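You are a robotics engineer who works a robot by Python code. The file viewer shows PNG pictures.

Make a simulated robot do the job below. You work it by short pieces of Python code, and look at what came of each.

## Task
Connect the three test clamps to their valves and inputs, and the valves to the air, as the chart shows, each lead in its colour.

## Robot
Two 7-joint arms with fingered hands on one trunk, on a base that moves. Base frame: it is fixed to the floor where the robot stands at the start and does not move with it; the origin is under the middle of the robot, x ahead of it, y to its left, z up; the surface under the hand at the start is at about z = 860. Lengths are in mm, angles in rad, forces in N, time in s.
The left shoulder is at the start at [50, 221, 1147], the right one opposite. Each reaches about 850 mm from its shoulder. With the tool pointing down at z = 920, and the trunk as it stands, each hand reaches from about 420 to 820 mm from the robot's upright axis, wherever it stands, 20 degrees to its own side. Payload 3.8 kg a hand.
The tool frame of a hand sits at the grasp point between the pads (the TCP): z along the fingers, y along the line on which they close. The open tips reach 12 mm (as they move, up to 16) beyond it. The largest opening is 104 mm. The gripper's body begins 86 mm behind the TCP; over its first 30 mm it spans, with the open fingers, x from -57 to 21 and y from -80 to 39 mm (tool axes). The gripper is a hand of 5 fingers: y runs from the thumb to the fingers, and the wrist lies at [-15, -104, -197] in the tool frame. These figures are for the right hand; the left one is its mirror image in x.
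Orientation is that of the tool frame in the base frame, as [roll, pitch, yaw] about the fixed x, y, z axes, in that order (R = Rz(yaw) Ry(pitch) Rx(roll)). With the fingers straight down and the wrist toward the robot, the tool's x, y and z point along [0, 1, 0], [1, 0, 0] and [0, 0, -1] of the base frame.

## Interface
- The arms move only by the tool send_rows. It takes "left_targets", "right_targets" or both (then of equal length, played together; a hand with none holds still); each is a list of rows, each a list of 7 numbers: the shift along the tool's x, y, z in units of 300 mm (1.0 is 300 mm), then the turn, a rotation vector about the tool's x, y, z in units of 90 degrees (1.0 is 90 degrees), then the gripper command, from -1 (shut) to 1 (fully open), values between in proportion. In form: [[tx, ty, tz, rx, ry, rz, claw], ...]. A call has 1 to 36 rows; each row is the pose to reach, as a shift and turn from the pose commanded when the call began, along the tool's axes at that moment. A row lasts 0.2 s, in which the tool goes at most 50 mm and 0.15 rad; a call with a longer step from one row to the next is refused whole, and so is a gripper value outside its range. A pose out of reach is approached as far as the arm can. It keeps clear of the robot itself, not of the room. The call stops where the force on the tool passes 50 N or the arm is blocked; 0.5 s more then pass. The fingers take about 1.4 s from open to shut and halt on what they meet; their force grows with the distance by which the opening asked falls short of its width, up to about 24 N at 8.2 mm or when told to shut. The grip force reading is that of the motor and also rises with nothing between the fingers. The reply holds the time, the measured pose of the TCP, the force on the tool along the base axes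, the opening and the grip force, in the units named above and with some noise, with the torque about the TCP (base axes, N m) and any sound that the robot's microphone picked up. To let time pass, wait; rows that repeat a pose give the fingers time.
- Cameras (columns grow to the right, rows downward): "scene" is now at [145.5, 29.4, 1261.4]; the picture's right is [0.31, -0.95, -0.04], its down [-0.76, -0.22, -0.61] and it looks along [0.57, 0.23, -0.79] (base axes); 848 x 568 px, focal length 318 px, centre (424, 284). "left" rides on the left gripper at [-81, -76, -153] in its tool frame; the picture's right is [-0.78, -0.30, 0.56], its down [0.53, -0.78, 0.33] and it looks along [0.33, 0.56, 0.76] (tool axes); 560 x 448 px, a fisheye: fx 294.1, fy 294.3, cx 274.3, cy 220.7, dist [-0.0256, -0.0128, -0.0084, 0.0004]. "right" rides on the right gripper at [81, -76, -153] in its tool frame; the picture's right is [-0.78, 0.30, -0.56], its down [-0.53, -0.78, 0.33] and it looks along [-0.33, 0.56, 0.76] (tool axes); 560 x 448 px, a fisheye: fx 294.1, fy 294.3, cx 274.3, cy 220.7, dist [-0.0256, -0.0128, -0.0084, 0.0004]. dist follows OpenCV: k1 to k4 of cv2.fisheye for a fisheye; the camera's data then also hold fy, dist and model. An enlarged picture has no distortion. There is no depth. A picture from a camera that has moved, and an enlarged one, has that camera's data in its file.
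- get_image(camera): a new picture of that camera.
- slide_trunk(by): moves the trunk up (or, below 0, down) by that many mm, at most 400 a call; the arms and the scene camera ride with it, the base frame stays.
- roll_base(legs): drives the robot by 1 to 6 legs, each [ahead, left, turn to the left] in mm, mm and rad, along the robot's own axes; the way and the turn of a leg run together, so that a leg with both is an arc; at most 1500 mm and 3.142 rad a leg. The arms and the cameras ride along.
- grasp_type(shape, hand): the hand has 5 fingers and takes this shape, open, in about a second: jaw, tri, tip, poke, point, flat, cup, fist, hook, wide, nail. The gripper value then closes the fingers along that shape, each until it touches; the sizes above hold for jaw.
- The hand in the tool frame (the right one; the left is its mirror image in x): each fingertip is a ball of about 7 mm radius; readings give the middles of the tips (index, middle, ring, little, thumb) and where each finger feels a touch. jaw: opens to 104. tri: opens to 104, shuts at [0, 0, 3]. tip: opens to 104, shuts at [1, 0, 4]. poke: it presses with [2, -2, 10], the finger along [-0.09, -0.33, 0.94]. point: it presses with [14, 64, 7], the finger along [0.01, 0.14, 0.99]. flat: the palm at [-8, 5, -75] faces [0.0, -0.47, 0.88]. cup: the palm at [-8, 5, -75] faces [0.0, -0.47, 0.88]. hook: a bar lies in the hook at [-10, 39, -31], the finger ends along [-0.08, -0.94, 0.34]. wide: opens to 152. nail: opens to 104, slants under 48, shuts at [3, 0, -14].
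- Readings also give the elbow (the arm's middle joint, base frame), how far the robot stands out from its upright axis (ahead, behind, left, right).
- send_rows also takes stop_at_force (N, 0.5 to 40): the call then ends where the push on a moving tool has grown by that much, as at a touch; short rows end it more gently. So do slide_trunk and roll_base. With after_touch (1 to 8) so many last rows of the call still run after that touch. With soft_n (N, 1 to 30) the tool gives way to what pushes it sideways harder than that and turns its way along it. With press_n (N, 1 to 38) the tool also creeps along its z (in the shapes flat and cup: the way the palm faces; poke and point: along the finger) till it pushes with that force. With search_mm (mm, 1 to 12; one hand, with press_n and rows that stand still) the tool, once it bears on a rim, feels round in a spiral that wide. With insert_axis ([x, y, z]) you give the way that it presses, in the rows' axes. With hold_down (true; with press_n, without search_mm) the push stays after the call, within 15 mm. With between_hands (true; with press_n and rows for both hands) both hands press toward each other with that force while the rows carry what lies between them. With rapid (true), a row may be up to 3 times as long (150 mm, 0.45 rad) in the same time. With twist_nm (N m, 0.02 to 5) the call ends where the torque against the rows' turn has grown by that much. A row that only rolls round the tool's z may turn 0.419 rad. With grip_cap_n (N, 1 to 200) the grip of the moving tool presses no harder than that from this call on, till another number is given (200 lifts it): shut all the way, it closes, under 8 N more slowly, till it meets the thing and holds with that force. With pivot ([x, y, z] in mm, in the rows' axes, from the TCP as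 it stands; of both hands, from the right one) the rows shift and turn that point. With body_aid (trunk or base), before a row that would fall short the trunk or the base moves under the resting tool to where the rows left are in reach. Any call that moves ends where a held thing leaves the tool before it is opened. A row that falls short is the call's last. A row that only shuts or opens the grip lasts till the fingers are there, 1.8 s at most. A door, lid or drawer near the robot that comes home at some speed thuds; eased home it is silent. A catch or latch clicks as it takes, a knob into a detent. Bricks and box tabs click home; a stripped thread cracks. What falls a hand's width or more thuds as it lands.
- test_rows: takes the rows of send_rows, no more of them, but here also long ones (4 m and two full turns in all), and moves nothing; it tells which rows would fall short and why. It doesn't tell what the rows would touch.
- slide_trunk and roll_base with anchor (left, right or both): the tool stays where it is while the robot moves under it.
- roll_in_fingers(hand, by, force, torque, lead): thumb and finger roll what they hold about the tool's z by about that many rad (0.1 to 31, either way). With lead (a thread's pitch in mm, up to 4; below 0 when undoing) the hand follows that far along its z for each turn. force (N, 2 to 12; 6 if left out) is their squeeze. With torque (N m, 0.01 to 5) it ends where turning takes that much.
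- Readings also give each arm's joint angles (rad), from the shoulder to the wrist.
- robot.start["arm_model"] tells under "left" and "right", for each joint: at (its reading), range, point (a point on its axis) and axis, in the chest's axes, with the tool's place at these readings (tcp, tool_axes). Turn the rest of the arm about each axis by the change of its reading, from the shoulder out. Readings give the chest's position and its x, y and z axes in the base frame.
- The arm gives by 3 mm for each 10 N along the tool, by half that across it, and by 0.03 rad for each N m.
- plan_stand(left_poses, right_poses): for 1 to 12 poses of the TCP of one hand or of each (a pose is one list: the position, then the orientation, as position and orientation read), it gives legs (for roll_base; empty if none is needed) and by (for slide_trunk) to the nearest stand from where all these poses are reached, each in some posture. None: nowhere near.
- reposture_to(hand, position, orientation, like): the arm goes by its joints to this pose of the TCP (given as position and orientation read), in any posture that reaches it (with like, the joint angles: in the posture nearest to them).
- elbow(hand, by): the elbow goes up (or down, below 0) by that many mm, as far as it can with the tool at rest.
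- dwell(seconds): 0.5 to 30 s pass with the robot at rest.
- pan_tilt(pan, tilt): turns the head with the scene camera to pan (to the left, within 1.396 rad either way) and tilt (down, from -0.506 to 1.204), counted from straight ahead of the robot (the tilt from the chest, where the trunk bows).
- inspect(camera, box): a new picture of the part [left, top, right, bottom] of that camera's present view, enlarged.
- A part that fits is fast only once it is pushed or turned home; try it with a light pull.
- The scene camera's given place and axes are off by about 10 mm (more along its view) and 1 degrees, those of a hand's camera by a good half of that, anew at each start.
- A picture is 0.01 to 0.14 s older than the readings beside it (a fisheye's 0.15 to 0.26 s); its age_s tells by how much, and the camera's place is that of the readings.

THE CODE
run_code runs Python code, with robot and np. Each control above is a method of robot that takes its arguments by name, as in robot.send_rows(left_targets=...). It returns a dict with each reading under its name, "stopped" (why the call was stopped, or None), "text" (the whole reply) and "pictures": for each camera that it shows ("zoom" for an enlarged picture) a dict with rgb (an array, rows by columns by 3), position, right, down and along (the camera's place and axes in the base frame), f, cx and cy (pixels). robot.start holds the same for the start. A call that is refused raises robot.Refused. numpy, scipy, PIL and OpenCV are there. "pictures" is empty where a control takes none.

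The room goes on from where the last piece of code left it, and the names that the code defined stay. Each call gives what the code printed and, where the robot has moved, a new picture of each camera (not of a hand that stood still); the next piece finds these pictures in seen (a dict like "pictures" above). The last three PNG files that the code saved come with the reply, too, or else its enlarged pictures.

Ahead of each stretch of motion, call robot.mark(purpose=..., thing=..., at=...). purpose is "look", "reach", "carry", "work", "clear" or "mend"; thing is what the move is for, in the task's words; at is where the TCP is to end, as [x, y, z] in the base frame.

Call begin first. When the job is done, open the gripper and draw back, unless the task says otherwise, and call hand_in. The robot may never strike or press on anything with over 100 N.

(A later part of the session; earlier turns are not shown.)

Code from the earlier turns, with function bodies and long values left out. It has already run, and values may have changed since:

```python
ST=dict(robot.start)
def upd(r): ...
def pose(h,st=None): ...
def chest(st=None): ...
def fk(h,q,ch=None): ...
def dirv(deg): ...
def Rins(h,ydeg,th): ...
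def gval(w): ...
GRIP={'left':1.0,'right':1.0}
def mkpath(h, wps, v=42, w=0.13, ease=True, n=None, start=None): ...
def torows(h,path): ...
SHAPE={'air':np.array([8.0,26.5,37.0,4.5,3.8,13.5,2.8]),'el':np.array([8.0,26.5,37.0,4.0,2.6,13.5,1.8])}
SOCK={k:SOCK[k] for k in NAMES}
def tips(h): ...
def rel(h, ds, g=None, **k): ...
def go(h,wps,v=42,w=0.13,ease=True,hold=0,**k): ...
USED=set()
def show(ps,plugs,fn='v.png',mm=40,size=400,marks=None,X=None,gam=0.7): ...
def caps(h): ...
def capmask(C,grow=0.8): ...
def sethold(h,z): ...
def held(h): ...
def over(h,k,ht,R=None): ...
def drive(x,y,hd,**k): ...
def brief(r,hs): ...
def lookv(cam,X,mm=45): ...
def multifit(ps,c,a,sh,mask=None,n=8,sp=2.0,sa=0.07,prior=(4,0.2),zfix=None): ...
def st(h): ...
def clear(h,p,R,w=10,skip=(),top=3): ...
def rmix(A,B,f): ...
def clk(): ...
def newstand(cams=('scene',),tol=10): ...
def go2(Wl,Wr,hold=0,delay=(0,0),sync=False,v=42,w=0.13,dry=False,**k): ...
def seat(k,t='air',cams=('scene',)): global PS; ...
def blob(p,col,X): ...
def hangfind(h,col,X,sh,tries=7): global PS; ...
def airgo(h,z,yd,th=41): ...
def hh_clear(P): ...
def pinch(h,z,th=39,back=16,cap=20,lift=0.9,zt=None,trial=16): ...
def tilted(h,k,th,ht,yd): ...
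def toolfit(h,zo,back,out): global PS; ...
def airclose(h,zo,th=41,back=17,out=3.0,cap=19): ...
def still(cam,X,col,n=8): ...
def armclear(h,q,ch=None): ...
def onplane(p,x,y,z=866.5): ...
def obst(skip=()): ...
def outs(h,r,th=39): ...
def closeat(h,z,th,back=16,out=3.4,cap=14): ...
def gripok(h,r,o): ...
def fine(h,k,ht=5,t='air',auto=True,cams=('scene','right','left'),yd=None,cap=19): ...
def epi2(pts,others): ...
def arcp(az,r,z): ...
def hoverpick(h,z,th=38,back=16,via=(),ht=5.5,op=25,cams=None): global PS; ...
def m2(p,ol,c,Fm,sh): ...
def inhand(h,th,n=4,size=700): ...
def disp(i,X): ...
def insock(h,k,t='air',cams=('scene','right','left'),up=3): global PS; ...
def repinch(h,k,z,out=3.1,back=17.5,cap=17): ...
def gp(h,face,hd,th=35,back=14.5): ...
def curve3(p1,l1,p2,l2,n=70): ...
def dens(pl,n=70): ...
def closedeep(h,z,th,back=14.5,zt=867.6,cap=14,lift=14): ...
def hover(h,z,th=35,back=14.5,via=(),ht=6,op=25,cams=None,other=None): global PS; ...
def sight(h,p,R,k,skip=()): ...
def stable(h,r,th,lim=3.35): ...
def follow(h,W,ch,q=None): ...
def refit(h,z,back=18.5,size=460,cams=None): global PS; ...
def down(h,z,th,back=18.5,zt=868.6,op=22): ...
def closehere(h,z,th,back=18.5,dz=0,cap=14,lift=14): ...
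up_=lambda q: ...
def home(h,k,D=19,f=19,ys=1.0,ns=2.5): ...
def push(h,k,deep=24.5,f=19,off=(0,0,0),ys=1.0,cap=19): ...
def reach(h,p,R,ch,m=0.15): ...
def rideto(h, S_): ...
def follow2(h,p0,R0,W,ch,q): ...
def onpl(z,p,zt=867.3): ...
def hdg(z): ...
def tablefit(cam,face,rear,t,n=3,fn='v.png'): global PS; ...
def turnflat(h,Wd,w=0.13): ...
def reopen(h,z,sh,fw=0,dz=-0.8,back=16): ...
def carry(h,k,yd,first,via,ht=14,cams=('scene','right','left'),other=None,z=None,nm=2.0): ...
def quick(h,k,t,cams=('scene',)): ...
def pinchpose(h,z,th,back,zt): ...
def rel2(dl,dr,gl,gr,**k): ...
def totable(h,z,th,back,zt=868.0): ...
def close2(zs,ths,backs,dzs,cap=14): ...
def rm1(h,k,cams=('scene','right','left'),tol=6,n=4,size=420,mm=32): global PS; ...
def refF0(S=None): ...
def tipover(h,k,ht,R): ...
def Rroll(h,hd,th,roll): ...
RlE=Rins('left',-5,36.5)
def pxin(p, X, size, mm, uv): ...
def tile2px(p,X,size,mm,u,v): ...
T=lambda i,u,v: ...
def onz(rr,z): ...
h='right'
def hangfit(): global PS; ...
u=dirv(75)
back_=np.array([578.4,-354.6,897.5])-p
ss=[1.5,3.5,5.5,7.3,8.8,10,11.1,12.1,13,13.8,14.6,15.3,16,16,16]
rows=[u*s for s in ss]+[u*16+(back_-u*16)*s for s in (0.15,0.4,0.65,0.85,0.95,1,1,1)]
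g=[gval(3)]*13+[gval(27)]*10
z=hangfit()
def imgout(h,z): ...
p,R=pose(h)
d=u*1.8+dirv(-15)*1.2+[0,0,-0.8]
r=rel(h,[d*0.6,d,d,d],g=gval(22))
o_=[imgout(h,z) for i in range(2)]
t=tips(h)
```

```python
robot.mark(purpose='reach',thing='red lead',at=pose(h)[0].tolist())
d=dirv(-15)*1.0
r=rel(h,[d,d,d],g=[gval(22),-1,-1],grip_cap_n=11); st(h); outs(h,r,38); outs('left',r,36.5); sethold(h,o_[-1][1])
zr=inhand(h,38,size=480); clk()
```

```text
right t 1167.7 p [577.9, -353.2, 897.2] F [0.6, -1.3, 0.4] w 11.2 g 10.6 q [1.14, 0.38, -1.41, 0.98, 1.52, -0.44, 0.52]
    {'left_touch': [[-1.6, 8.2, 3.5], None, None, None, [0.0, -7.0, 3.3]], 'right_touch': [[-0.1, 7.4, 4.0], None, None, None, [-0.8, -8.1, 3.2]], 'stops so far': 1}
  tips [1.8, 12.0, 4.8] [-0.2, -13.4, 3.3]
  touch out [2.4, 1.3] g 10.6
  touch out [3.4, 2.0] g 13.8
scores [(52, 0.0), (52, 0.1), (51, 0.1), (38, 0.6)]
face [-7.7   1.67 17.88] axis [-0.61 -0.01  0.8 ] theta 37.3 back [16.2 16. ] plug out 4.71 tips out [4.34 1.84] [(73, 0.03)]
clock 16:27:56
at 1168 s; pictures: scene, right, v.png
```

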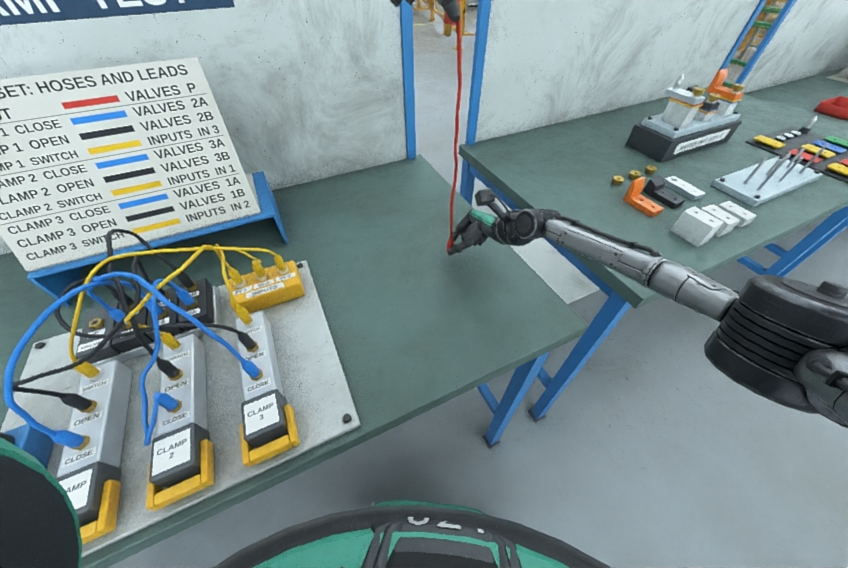

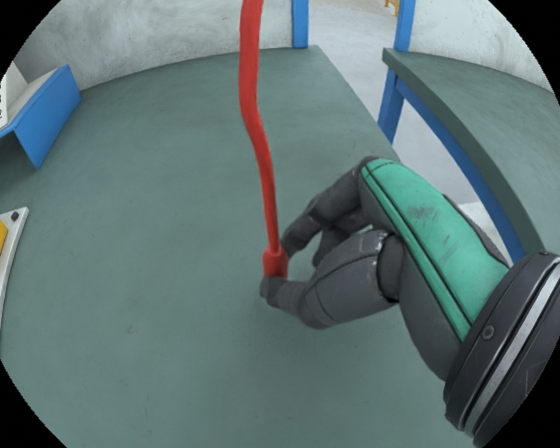

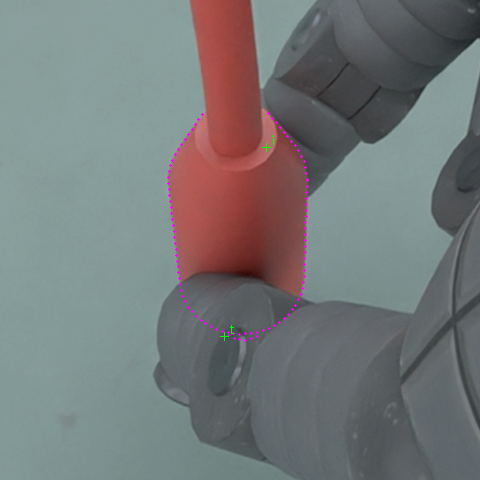

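```python
sethold('right',(zr[0]-1.0*zr[1],zr[1],zr[2]))
pl0,Rl0=pose('left'); pr0,Rr0=pose('right'); plE=np.array([631,-300,1225.]); prE=np.array([406,-285,1195.]); RrE=Rins('right',-25,38)
Wl=[(np.array([575,-312,1300.]),Rl0,-1,12),(plE,RlE,-1,14)]
Wr=[(np.array([535,-340,965.]),rmix(Rr0,RrE,0.3),-1,20),(np.array([450,-305,1090.]),rmix(Rr0,RrE,0.8),-1,28),(prE,RrE,-1,24)]
P,ok=go2(Wl,Wr,sync=True,dry=True); print(hh_clear(P))
for hh,W in (('left',Wl),('right',Wr)):
    m,q=follow(hh,W,chest()); print(hh,m,q,fk(hh,q,chest())[2][3])
if ok and hh_clear(P)>30:
    robot.mark(purpose='carry',thing='red lead to VALVES P and AIR OUT',at=prE.tolist())
    r=go2(Wl,Wr,sync=True,hold=1); outs('left',r,36.5); outs('right',r,38); st('left'); st('right'); print(ST['left_elbow'],ST['right_elbow'])
clk()
```

```text
16 rows every row is in reach
left 
131
left 0.56 [ 2.1   0.53 -2.01  1.3   1.69 -0.7   1.32] [ 345.29  106.33 1377.35]
right 0.34 [ 1.53  0.86 -1.24  2.18  1.09 -1.15  1.69] [  50.59 -605.44 1256.1 ]
left t 1171.4 p [629.3, -299.7, 1225.7] F [0.1, -0.2, -0.9] w 12.0 g 14.6 q [2.09, 0.53, -1.99, 1.31, 1.67, -0.7, 1.33]
right t 1171.4 p [409.2, -286.7, 1194.8] F [-0.9, 0.4, -0.5] w 11.2 g 11.1 q [1.52, 0.85, -1.23, 2.16, 1.08, -1.15, 1.68]
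    {'left_touch': [[-1.2, 8.8, 3.1], None, None, None, [0.0, -6.8, 3.3]], 'right_touch': [[0.9, 8.0, 3.8], None, None, None, [1.5, -7.1, 3.9]], 'stops so far': 1}
  touch out [2.8, 2.0] g 14.6
  touch out [3.0, 3.6] g 11.1
  tips [-0.7, 11.9, 4.4] [0.7, -12.0, 3.0]
  tips [0.8, 13.4, 3.5] [1.6, -12.6, 2.8]
[345.4, 105.9, 1373.6] [51.9, -603.2, 1253.0]
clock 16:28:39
at 1172 s; pictures: scene, right, left
```

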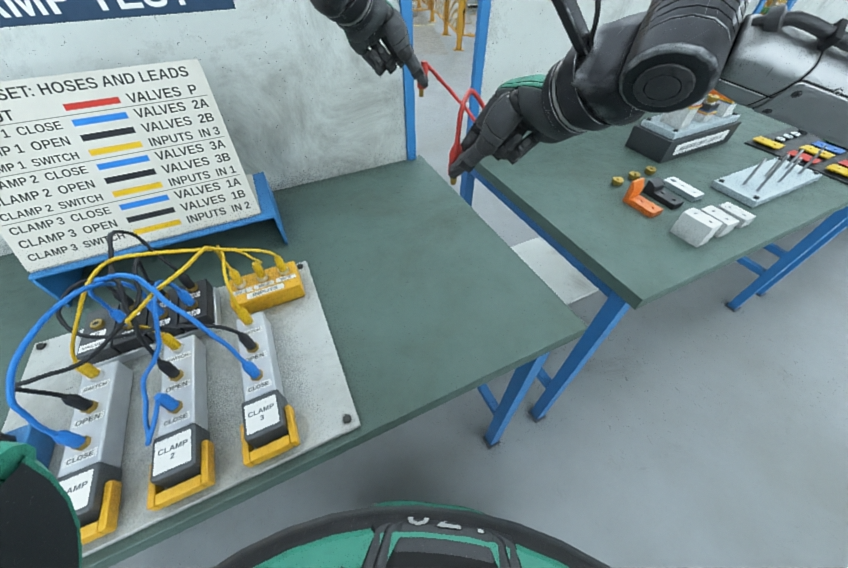

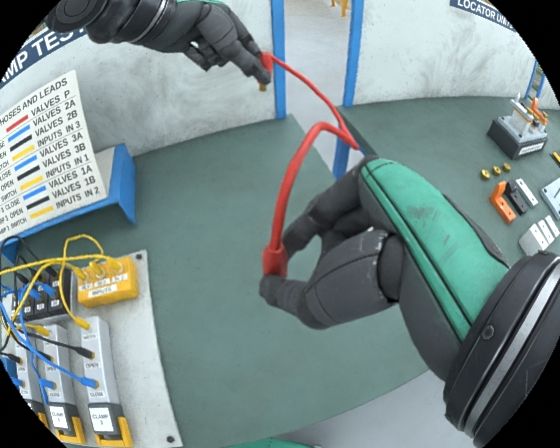

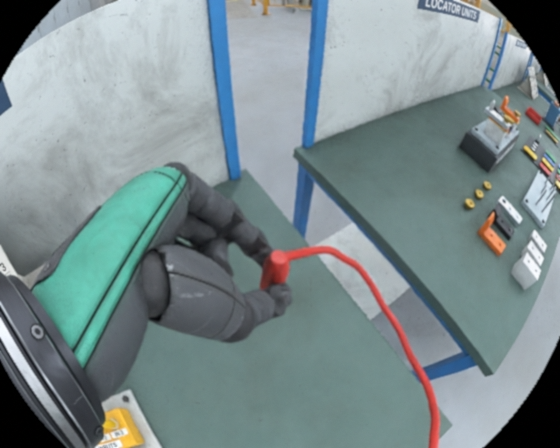

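```python
zr2=inhand('right',38,size=480); r=upd(robot.dwell(seconds=1.0)); outs('right',r,38); st('right'); clk()
```

```text
scores [(50, 0.0), (50, 0.2), (50, 0.1), (50, 0.1)]
face [-6.45  0.76 17.09] axis [-0.57 -0.01  0.82] theta 34.8 back [15.4 16.2] plug out 4.47 tips out [2.66 2.91] [(68, 0.02)]
  touch out [2.7, 1.6] g 11.0
  tips [0.6, 11.8, 4.3] [0.1, -13.3, 2.9]
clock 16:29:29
at 1176 s; pictures: scene, v.png
```

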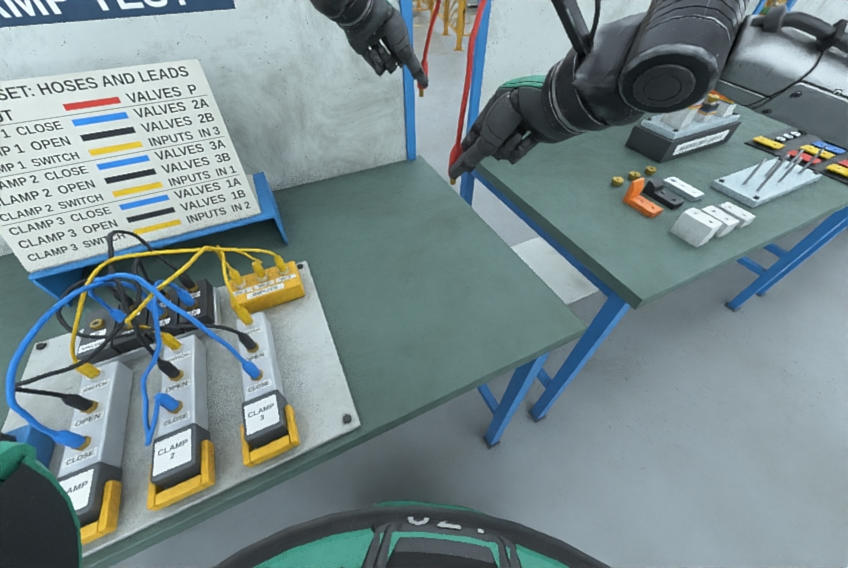

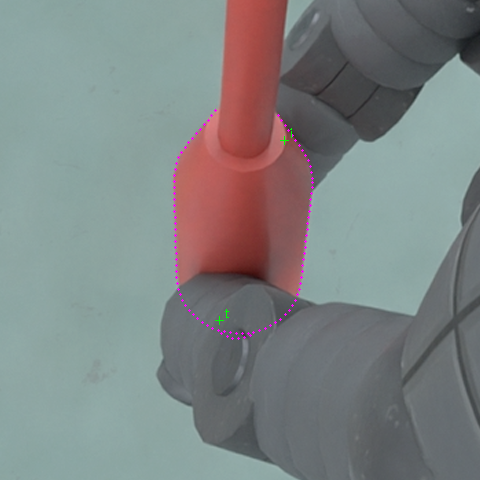

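```python
sethold('right',(zr2[0]-1.0*zr2[1],zr2[1],zr2[2]))
robot.mark(purpose='carry',thing='red lead to VALVES P and AIR OUT',at=[295,360,1195])
r=drive(-130,520,-20.6); outs('left',r,36.5); outs('right',r,38); st('left'); st('right'); print(pose('left')[0],pose('right')[0],ST['left_elbow'],ST['right_elbow']); clk()
```

```text
base [-138.0, 521.2, -0.346] took 5.0 None None
  touch out [1.9, 1.8] g 14.5
  touch out [2.7, 2.7] g 11.3
  tips [-0.7, 11.9, 4.4] [0.7, -12.0, 3.0]
  tips [0.6, 11.8, 4.3] [2.3, -12.9, 2.4]
[ 515.4  350.1 1225. ] [ 292.2  361.7 1194.6] [224.2, 753.1, 1374.9] [-60.2, 40.5, 1252.8]
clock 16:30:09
at 1181 s; pictures: scene, right, left
```

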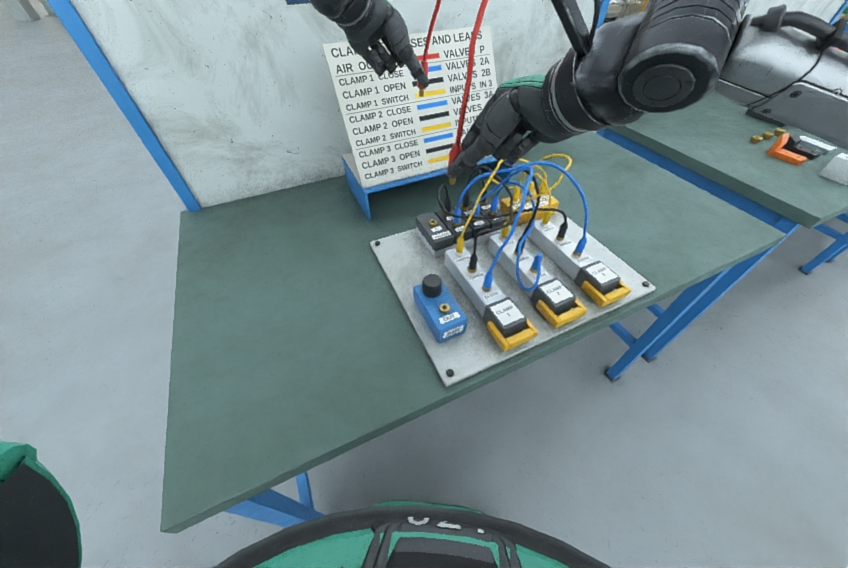

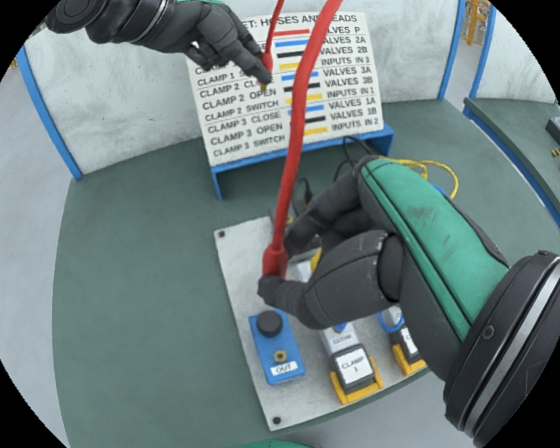

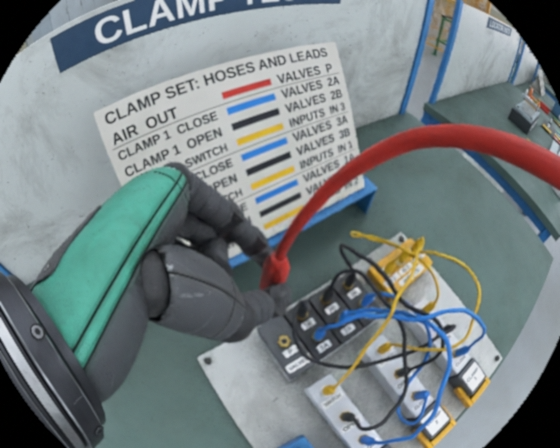

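```python
S_old={k:SOCK[k].copy() for k in SOCK}
try: newstand(('scene',),tol=12)
except Exception as e: print('err',e)
print(SOCK['P'],SOCK['OUT'])
pL,RL=over('left','P',15,Rins('left',-5,36.5)); pR,RR=over('right','OUT',15,Rins('right',-25,36))
Wl=[(pL+[-3,14,110],RL,-1,30),(pL+[0,3,28],RL,-1,22),(pL,RL,-1,8)]; Wr=[(pR+[0,2,110],RR,-1,30),(pR+[0,0,28],RR,-1,22),(pR,RR,-1,8)]
P,ok=go2(Wl,Wr,sync=True,dry=True); print(hh_clear(P))
for hh in P: print(hh,[list(clear(hh,q[0],q[1],top=1).items())[0] for q in P[hh][3::3]])
for hh,W in (('left',Wl),('right',Wr)):
    m,q=follow(hh,W,chest()); print(hh,m,q,fk(hh,q,chest())[2][3])
if ok and hh_clear(P)>30 and np.linalg.norm(SOCK['P']-S_old['P'])<8:
    robot.mark(purpose='carry',thing='red lead to VALVES P and AIR OUT',at=pR.tolist())
    r=go2(Wl,Wr,sync=True,hold=2); outs('left',r,36.5); outs('right',r,36); st('left'); st('right')
clk()
```

```text
stand shift [-0.19  0.19 -0.12] n 2 res 0.08
[526.97 321.87 924.2 ] [283.22 368.48 922.05]
14 rows every row is in reach
left 
136
left [('O3-1B', ('t', 83)), ('O3-1B', ('t', 20)), ('O3-1B', ('i', 24)), ('O3-1B', ('i', 31))]
right [('C1-2A', ('k', 88)), ('C1-2A', ('k', 60)), ('C1-2A', ('k', 47)), ('nutOUT', ('i', 34))]
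left 0.39 [ 1.67  0.35 -2.18  1.1   1.25 -0.29  1.69] [ 248.81  694.27 1264.03]
right 0.29 [ 1.12  0.84 -1.51  2.12  0.42 -0.89  1.87] [ -81.35   50.93 1163.68]
left t 1185.0 p [525.4, 323.9, 971.0] F [0.0, -0.3, -0.3] w 12.0 g 14.3 q [1.63, 0.38, -2.11, 1.11, 1.19, -0.32, 1.68]
right t 1185.0 p [280.9, 362.2, 965.5] F [-0.4, -0.4, -0.9] w 12.4 g 11.0 q [1.09, 0.85, -1.49, 2.11, 0.42, -0.89, 1.85]
    {'left_touch': [[-0.3, 8.3, 3.2], None, None, None, [0.0, -7.3, 3.2]], 'right_touch': [[1.3, 7.3, 4.1], None, None, None, [0.8, -8.3, 3.1]], 'stops so far': 1}
  touch out [2.1, 1.9] g 14.3
  touch out [3.5, 2.5] g 11.0
  tips [-0.7, 11.9, 4.4] [0.7, -12.0, 3.0]
  tips [0.6, 11.8, 4.3] [0.6, -12.8, 3.6]
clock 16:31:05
at 1185 s; pictures: scene, right, left, 4511_zoom.png
```

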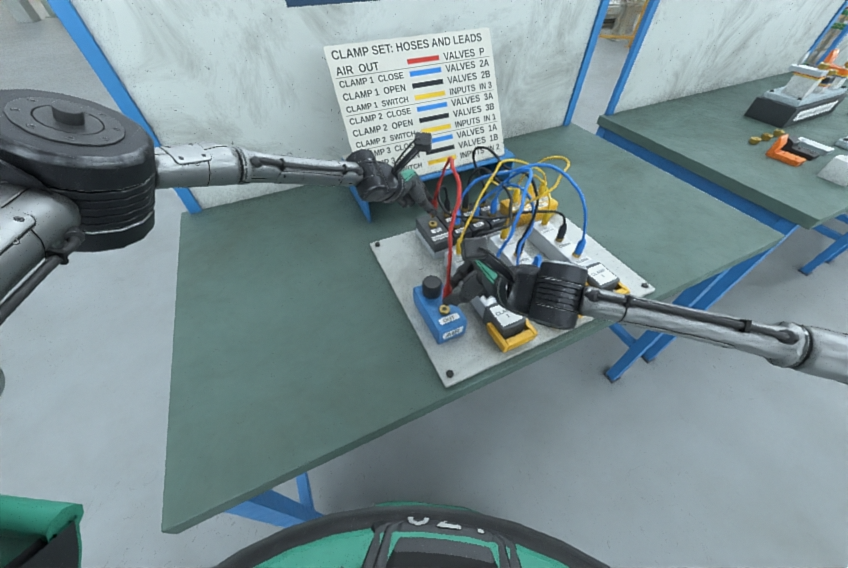

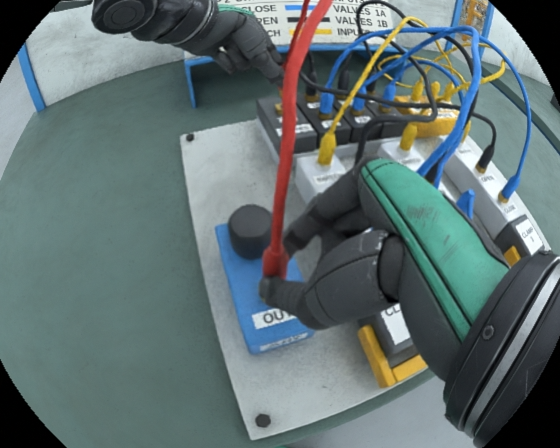

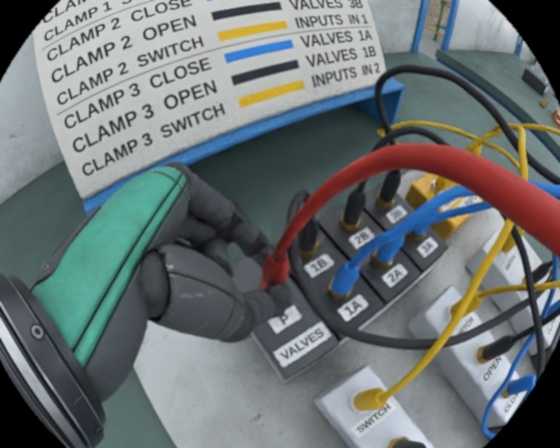

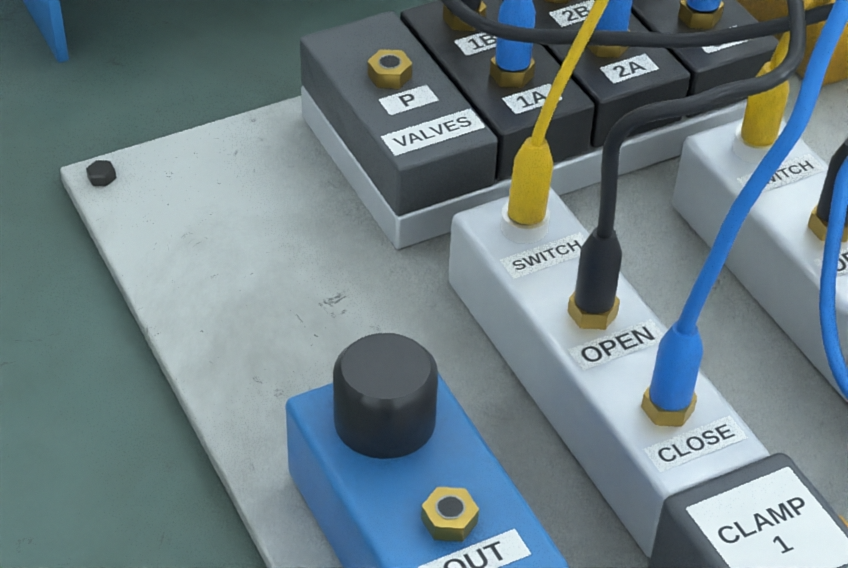

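```python
z=rm1('left','P',cams=('scene','left','right')); clk()
```

```text
scene hole off [0.14] [0.]
right no hole
scores [(91, 0.0), (87, 0.2), (86, 0.2), (60, 1.4)]
tool face [ 9.4  -1.06 14.01] axis [ 0.69 -0.01  0.72] | base axis [-0.    0.12 -0.99] fit [(61, 0.01), (67, 0.1), (34, 0.12)] tip - socket [-2.78  2.84 17.04]
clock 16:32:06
at 1185 s; pictures: v.png
```

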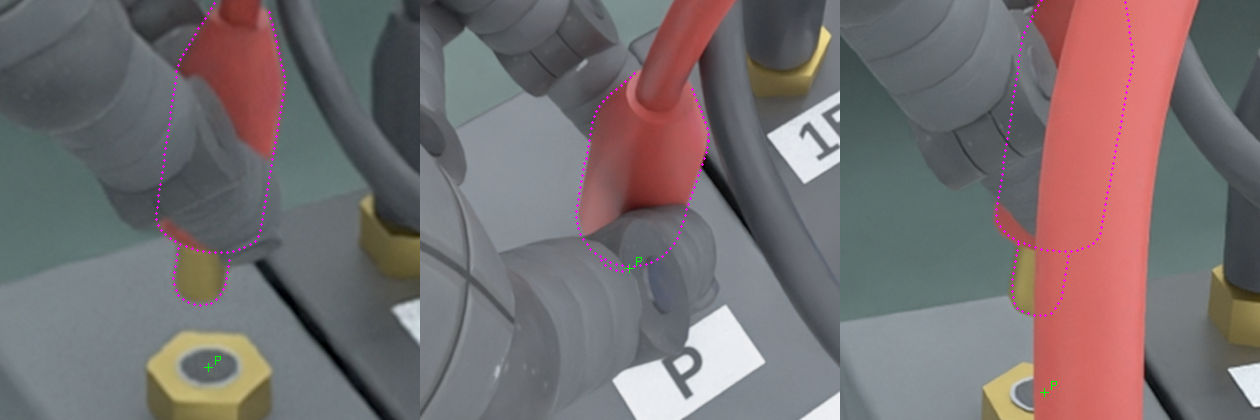

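```python
h='left'; p1,R1=over(h,'P',5); robot.mark(purpose='work',thing='red lead into VALVES P',at=(p1-[0,0,18]).tolist())
r=go(h,[(p1,R1,-1,5)],w=0.06,hold=2); st(h); outs(h,r,43); outs('right',r,36)
z=rm1('left','P',cams=('scene','left')); clk()
```

```text
left t 1186.3 p [527.5, 327.1, 956.9] F [-0.7, 0.0, 0.0] w 12.0 g 14.1 q [1.53, 0.42, -2.03, 1.08, 1.03, -0.2, 1.79]
    {'left_touch': [[0.3, 7.8, 3.0], None, None, None, [0.5, -7.3, 3.1]], 'right_touch': [[1.3, 8.0, 4.5], None, None, None, [1.1, -8.1, 2.9]], 'stops so far': 1}
  err [-0.6   2.48 -1.95] [0.24 0.11 0.1 ]
  tips [-0.7, 11.9, 4.4] [0.7, -12.0, 3.0]
  touch out [1.8, 1.7] g 14.1
  touch out [3.7, 2.6] g 11.6
scene hole off [0.36] [0.]
scores [(72, 0.0), (72, 0.2), (72, 3.5), (71, 2.6)]
tool face [ 8.23  0.88 14.32] axis [0.68 0.04 0.73] | base axis [ 0.05 -0.01 -1.  ] fit [(58, 0.01), (66, 0.06)] tip - socket [1.87 1.17 3.66]
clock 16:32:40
at 1186 s; pictures: scene, left, v.png
```

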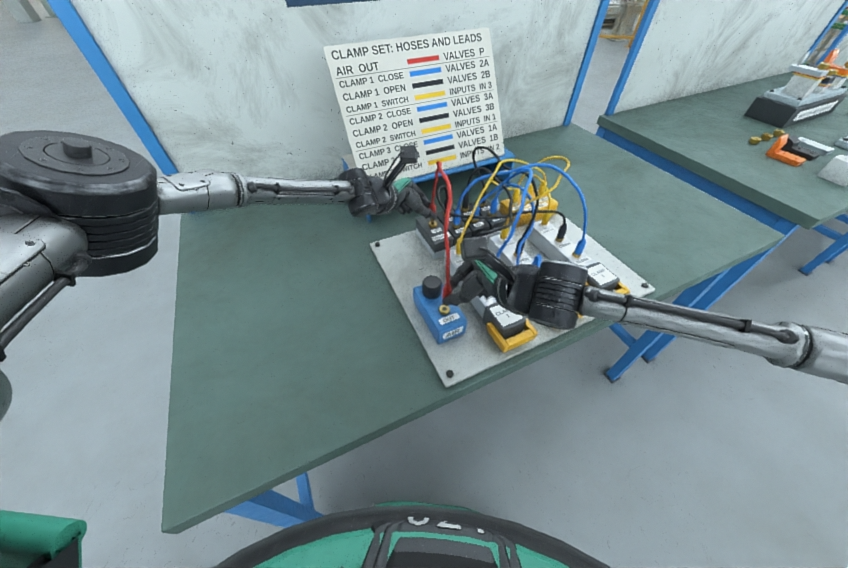

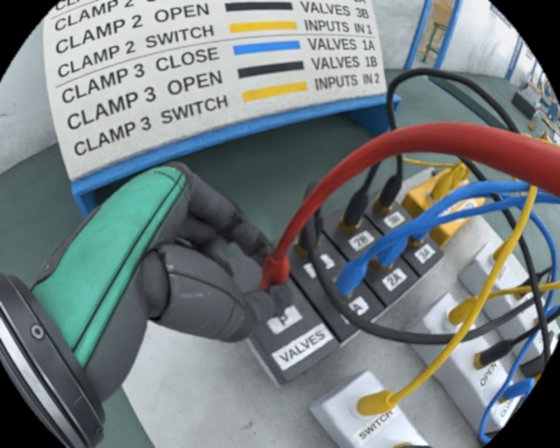

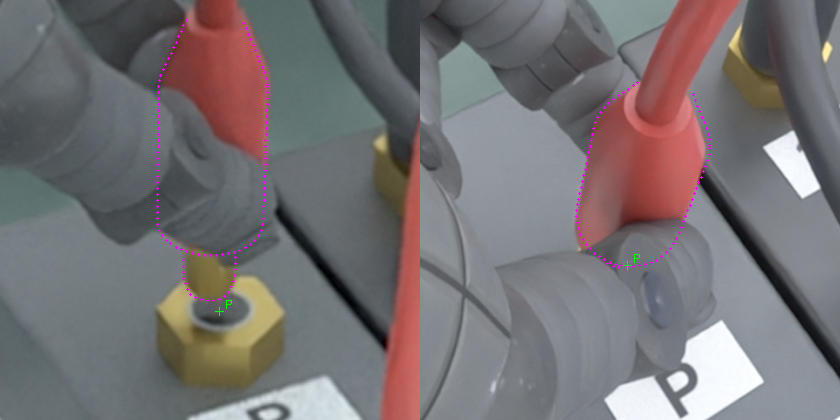

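```python
p,R=pose(h); a=np.array([0.01,-0.005,-1.]); a/=np.linalg.norm(a); tipE=SOCK['P']+[1.0,1.5,3.5]; sethold(h,(tipE-13*a,a,SHAPE['air']))
p1,R1=over(h,'P',0)
hs=[3,2,1,0,-1.5,-3.3,-5.5]
r=upd(robot.send_rows(left_targets=torows(h,[(p1+[0,0,d],R1,-1) for d in hs]),stop_at_force=5)); brief(r,[h]); c,a,sh=held(h); e=c+13*a-SOCK['P']; print('tip-socket',e); outs('right',r,36)
if e[2]<-3.0: r=home(h,'P',D=18,f=19,ys=0.8,ns=1.2)
seat('P','air',cams=('scene',)); print('P' in USED); clk()
```

```text
left t 1188.0 p [526.4, 323.9, 950.5] F [0.5, -0.1, 2.1] w 12.0 g 13.8 q [1.52, 0.4, -2.04, 1.06, 1.06, -0.2, 1.78]
    {'left_touch': [[0.2, 7.9, 2.6], None, None, None, [-0.4, -6.6, 2.2]], 'right_touch': [[1.9, 8.8, 4.3], None, None, None, [0.1, -8.5, 3.2]], 'stops so far': 1}
tip-socket [-0.31 -1.62 -2.91]
  touch out [4.1, 2.0] g 11.2
False
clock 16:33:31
at 1188 s; pictures: scene, left, v.png
```

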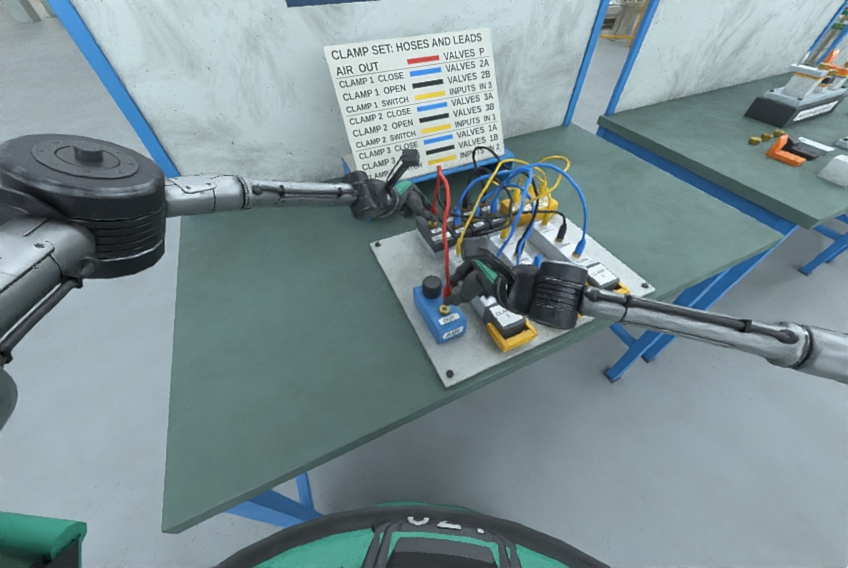

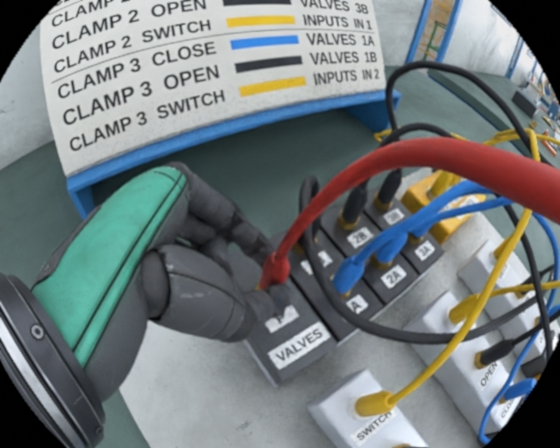

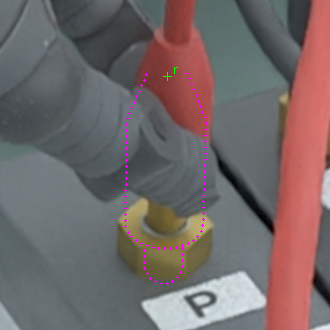

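```python
r=rel(h,[[0,1.0,-0.8],[0,1.8,-1.8]],stop_at_force=8)
r=home(h,'P',D=17,f=18,ys=0.6,ns=1.2); seat('P','air',cams=('scene',)); print('P' in USED); outs('right',r,36); clk()
```

```text
left t 1188.8 p [527.3, 323.7, 948.6] F [0.8, -0.2, 3.1] w 12.0 g 14.2 q [1.52, 0.4, -2.03, 1.06, 1.05, -0.2, 1.78]
    {'left_touch': [[-1.5, 8.4, 2.6], None, None, None, [0.1, -7.0, 2.3]], 'right_touch': [[0.7, 8.1, 4.1], None, None, None, [0.4, -7.9, 3.2]], 'stops so far': 1}
left t 1190.7 p [527.0, 325.9, 939.2] F [1.3, -0.2, 11.5] w 12.4 g 14.6 q [1.48, 0.39, -2.02, 1.02, 1.03, -0.17, 1.78]
    {'left_touch': [[-0.6, 7.7, 3.3], None, None, None, [-1.8, -7.2, 2.9]], 'right_touch': [[2.2, 7.7, 4.1], None, None, None, [1.2, -8.5, 3.1]], 'heard': 'snap', 'stops so far': 1}
  tip-socket by reading [  0.43   0.13 -14.18] HEARD snap
  tips [-0.7, 11.9, 4.4] [-2.0, -11.4, 3.2]
True
  touch out [4.2, 2.8] g 11.2
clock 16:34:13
at 1191 s; pictures: scene, left, v.png
```

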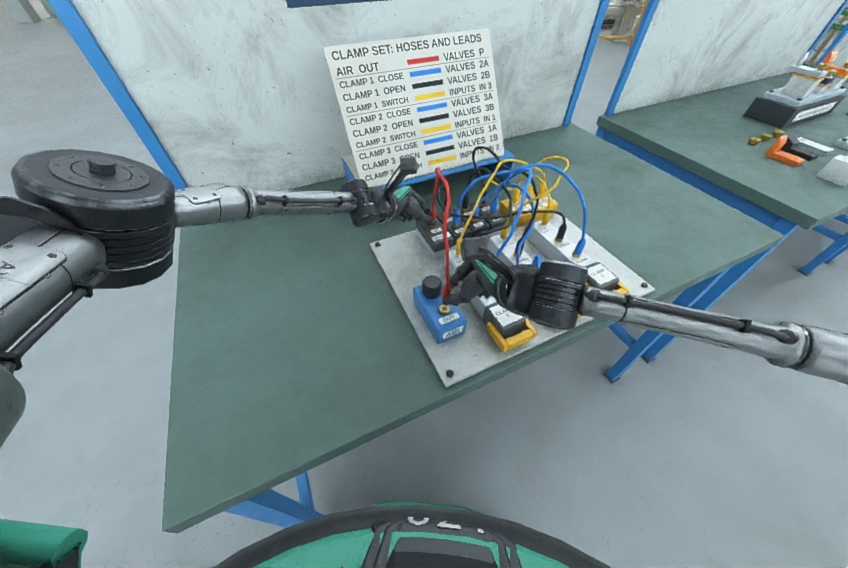

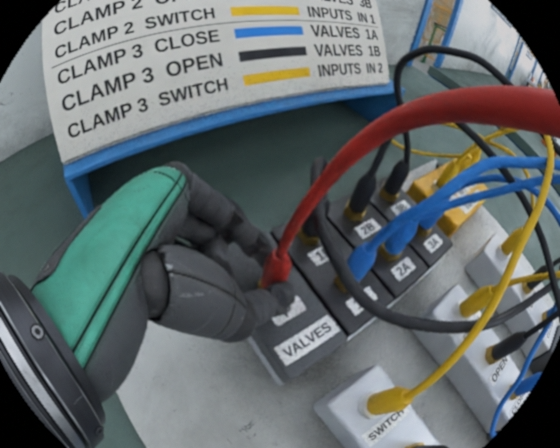

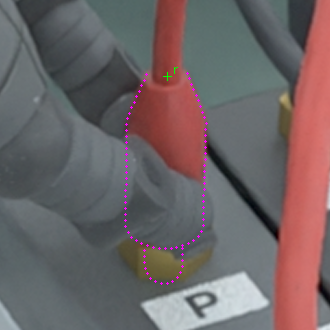

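```python
z=rm1('right','OUT',cams=('scene','right'),size=480); st('right'); clk()
```

```text
scene hole off [0.01] [0.]
scores [(92, 0.0), (92, 0.1), (91, 0.0), (89, 0.3)]
tool face [-4.82  0.39 16.23] axis [-0.56 -0.01  0.83] | base axis [ 0.    0.01 -1.  ] fit [(66, 0.02), (71, 0.05)] tip - socket [-1.67 -1.28 15.37]
  tips [1.7, 12.2, 3.3] [1.2, -13.1, 2.5]
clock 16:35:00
at 1191 s; pictures: v.png
```

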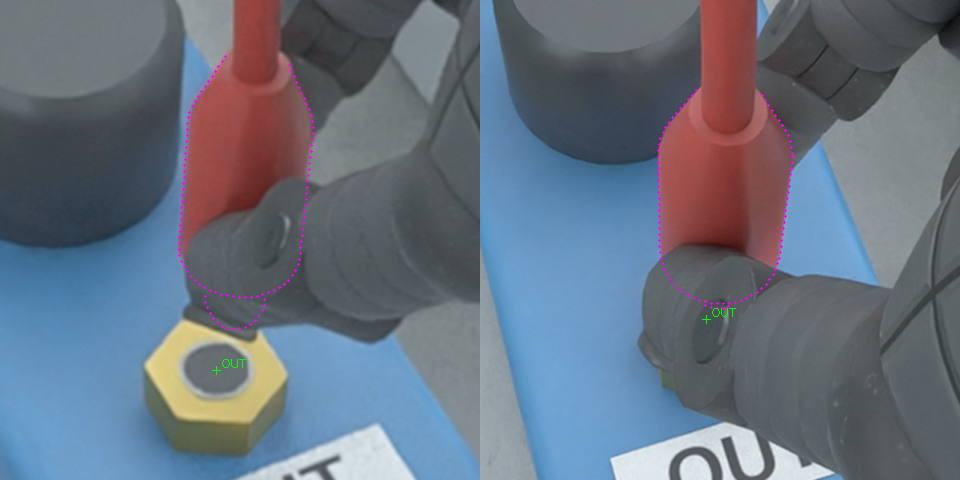

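```python
h='right'; p1,R1=over(h,'OUT',5); robot.mark(purpose='work',thing='red lead into AIR OUT',at=(p1-[0,0,18]).tolist())
r=go(h,[(p1,R1,-1,5)],w=0.06,hold=1); outs(h,r,34)
p1,R1=over(h,'OUT',0); c,a,sh=held(h); print('before',c+13*a-SOCK['OUT'])
r=upd(robot.send_rows(right_targets=torows(h,[(p1+[0,0,d],R1,-1) for d in (3.5,2,0.7,-0.7,-2.2,-3.8,-5.8)]),stop_at_force=5)); brief(r,[h]); c,a,sh=held(h); e=c+13*a-SOCK['OUT']; print('tip-socket',e); outs(h,r,34); st(h)
PS=[lookv(c_,SOCK['OUT']+[0,0,18],45) for c_ in ('scene','right')]
z=multifit(PS,c,a,sh,mask=capmask(caps(h)),n=3); print('axis',z[1],'tip-socket',z[0]+13*z[1]-SOCK['OUT'],z[3]); show(PS,[z[:3]],X=SOCK['OUT']+[0,0,18],size=480,mm=32,marks={'OUT':SOCK['OUT']}); clk()
```

```text
right t 1192.7 p [281.6, 364.9, 955.6] F [0.3, -0.3, 0.3] w 11.4 g 10.7 q [1.07, 0.83, -1.5, 2.09, 0.39, -0.89, 1.86]
    {'left_touch': [[-0.6, 8.9, 4.0], None, None, None, [-1.6, -7.3, 3.3]], 'right_touch': [[1.1, 7.9, 3.6], None, None, None, [1.8, -7.7, 3.0]], 'stops so far': 1}
  err [ 1.08  0.87 -0.57] [ 0.01  0.09 -0.09]
  touch out [2.9, 3.2] g 10.7
before [1.05 0.87 4.43]
right t 1194.6 p [281.2, 363.0, 946.9] F [1.2, -0.2, 2.2] w 11.5 g 11.2 q [1.09, 0.83, -1.53, 2.08, 0.37, -0.87, 1.88]
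    {'left_touch': [[-1.2, 9.8, 3.7], None, None, None, [-1.2, -6.4, 3.0]], 'right_touch': [[1.7, 7.9, 4.3], None, None, None, [2.0, -8.0, 2.7]], 'stops so far': 1}
tip-socket [ 0.68 -1.05 -4.27]
  touch out [3.8, 3.2] g 11.2
  tips [1.7, 12.2, 3.3] [1.7, -12.9, 2.5]
scores [(93, 0.0), (92, 0.1), (92, 0.1)]
axis [-0.    0.02 -1.  ] tip-socket [ 0.96 -0.42 -4.15] [(67, 0.02), (70, 0.04)]
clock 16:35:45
at 1195 s; pictures: scene, right, v.png
```

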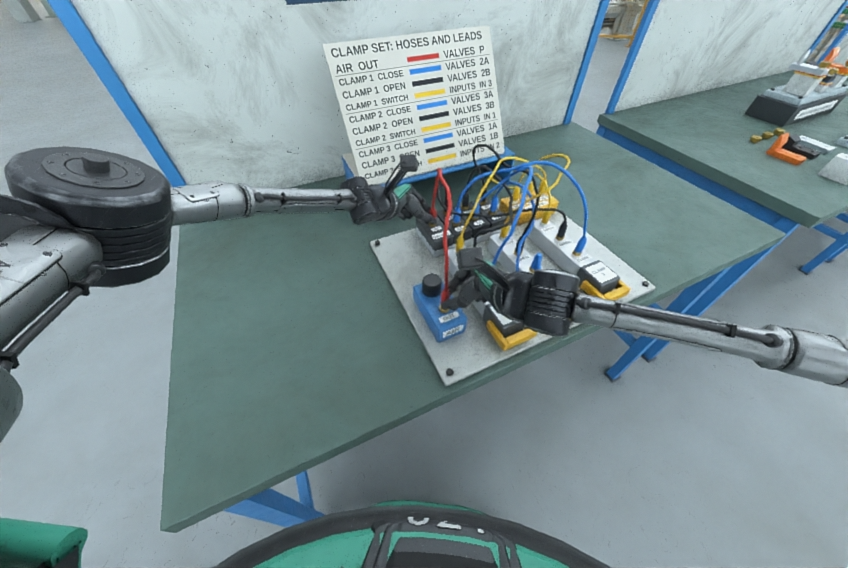

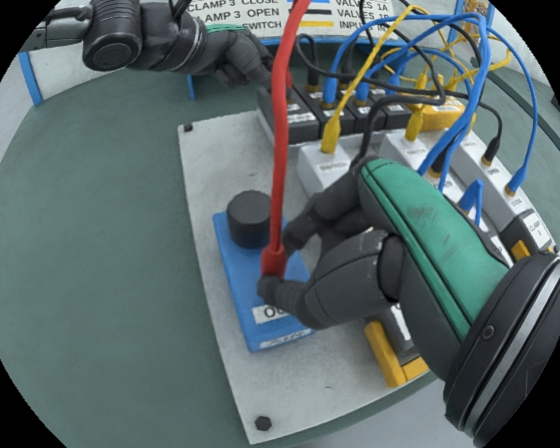

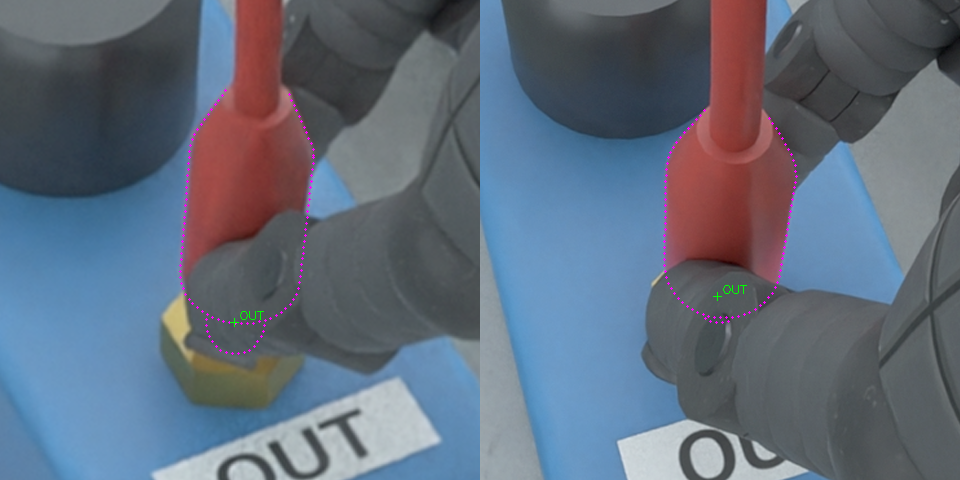

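```python
sethold(h,z); u=dirv(65)
r=rel(h,[u*0.8+[0,0,-1.5],u*1.4+[0,0,-3]],stop_at_force=8,grip_cap_n=15); outs(h,r,34)
r=home(h,'OUT',D=15,f=17,ys=0.8,ns=0.0); seat('OUT','air',cams=('scene','right')); print('OUT' in USED); clk()
```

```text
right t 1195.3 p [281.5, 364.0, 945.7] F [0.9, -0.8, 5.0] w 10.9 g 14.9 q [1.08, 0.83, -1.53, 2.08, 0.36, -0.87, 1.88]
    {'left_touch': [[-0.4, 9.0, 4.1], None, None, None, [-0.8, -6.9, 3.2]], 'right_touch': [[1.2, 8.7, 3.3], None, None, None, [2.5, -7.6, 2.7]], 'stops so far': 1}
  touch out [2.8, 3.6] g 14.9
right t 1197.0 p [281.6, 363.2, 935.5] F [-3.0, -2.6, 14.6] w 11.4 g 15.0 q [1.05, 0.82, -1.53, 2.05, 0.33, -0.85, 1.89]
    {'left_touch': [[-0.9, 9.4, 3.8], None, None, None, [0.4, -7.1, 3.1]], 'right_touch': [[3.9, 8.3, 4.4], None, None, None, [2.9, -7.4, 2.8]], 'heard': 'snap', 'stops so far': 1}
  tip-socket by reading [  1.56  -0.06 -15.5 ] HEARD snap
  tips [3.4, 11.8, 3.9] [3.1, -12.8, 3.0]
True
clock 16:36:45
at 1197 s; pictures: scene, right, v.png
```

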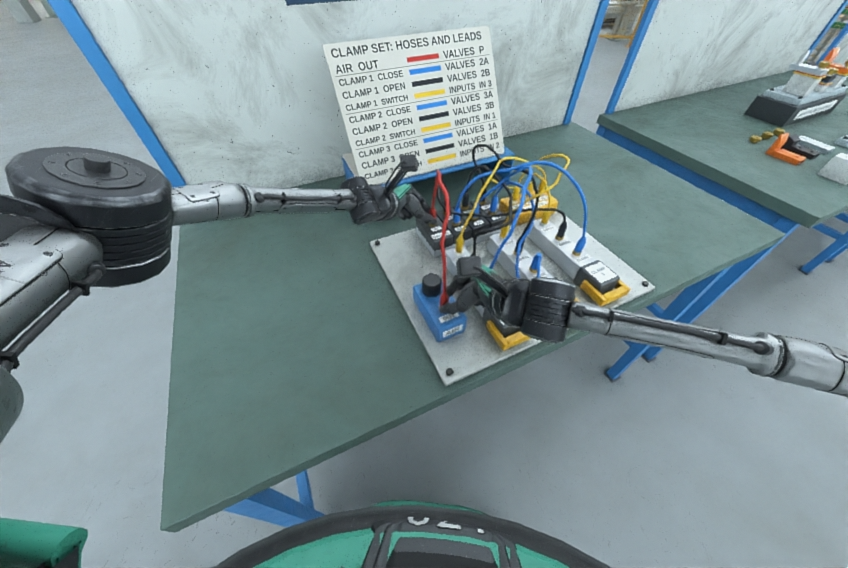

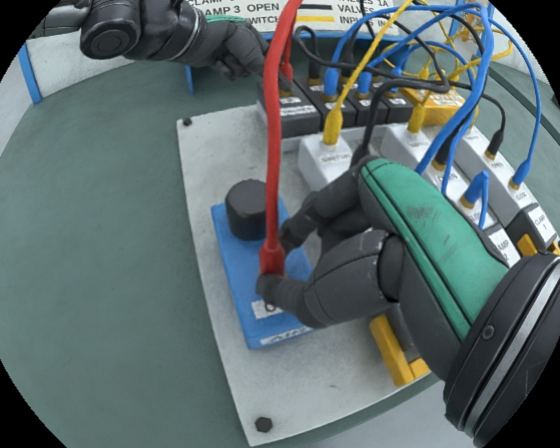

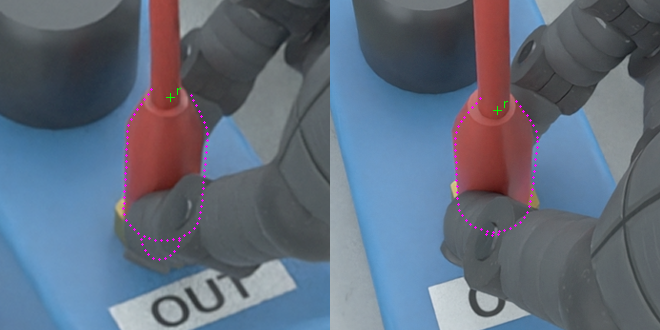

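```python
PP={}; ends={'left':np.array([470,470,1090.]),'right':np.array([235,300,1120.])}
for hh in ('left','right'):
    p0,R0=pose(hh); kn=-R0[:,2]*[1,1,0]; kn/=np.linalg.norm(kn); un=np.array([0,0,np.clip(ST[hh+'_ft_force'][2]*0.62,0,13)]); g0=GRIP[hh]
    W=[(p0+kn*20+[0,0,14],R0,gval(24),12),((p0+kn*40+[0,0,55]) if hh=='left' else (p0+kn*26+[-14,0,55]),R0,gval(26),26),(ends[hh],R0,gval(40),38)]
    P_=[(p0+un*0.5,R0,g0),(p0+un*0.9,R0,g0),(p0+un*0.9,R0,gval(23))]; GRIP[hh]=gval(23); Q=[(p+un,R,g) for p,R,g in mkpath(hh,W)]; GRIP[hh]=g0
    print(hh,follow(hh,W,chest())[0],[list(clear(hh,q[0],q[1],w=26,top=1,skip=('P','OUT','nutP','nutOUT')).items())[0] for q in Q[::2]]); PP[hh]=P_+Q
n=max(len(v) for v in PP.values())+1
for hh in PP: PP[hh]+=[PP[hh][-1]]*(n-len(PP[hh]))
tx=robot.test_rows(**{hh+'_targets':torows(hh,PP[hh]) for hh in PP})['text']; print(tx[:80])
if tx.startswith('every'):
    robot.mark(purpose='clear',thing='red lead',at=ends['right'].tolist())
    r=upd(robot.send_rows(**{hh+'_targets':torows(hh,PP[hh]) for hh in PP},grip_cap_n=200)); brief(r,['left','right'])
    for hh in PP: GRIP[hh]=PP[hh][-1][2]
clk()
```

```text
left 0.42 [('1B', ('i', 31)), ('O3-1B', ('i', 51)), ('O3-1B', ('t', 59)), ('O3-1B', ('i', 102)), ('O3-1B', ('i', 150))]
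right 0.15 [('KNOB', ('i', 30)), ('C1-2A', ('i', 39)), ('C1-2A', ('i', 50)), ('C1-2A', ('i', 78)), ('C1-2A', ('i', 99))]
every row is in reach
left fingertips at the last pose, as now bent (base frame)
left t 1201.6 p [470.7, 467.7, 1088.3] F [0.3, 0.2, -0.1] w 39.3 g 0.1 q [1.99, 1.02, -2.16, 1.79, 1.23, -0.38, 1.58]
right t 1201.6 p [235.6, 303.6, 1122.8] F [-0.4, 0.1, 0.0] w 39.5 g 0.1 q [1.41, 1.17, -1.32, 2.38, 1.0, -1.0, 1.63]
    {'stops so far': 1}
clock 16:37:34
at 1202 s; pictures: scene, right, left
```

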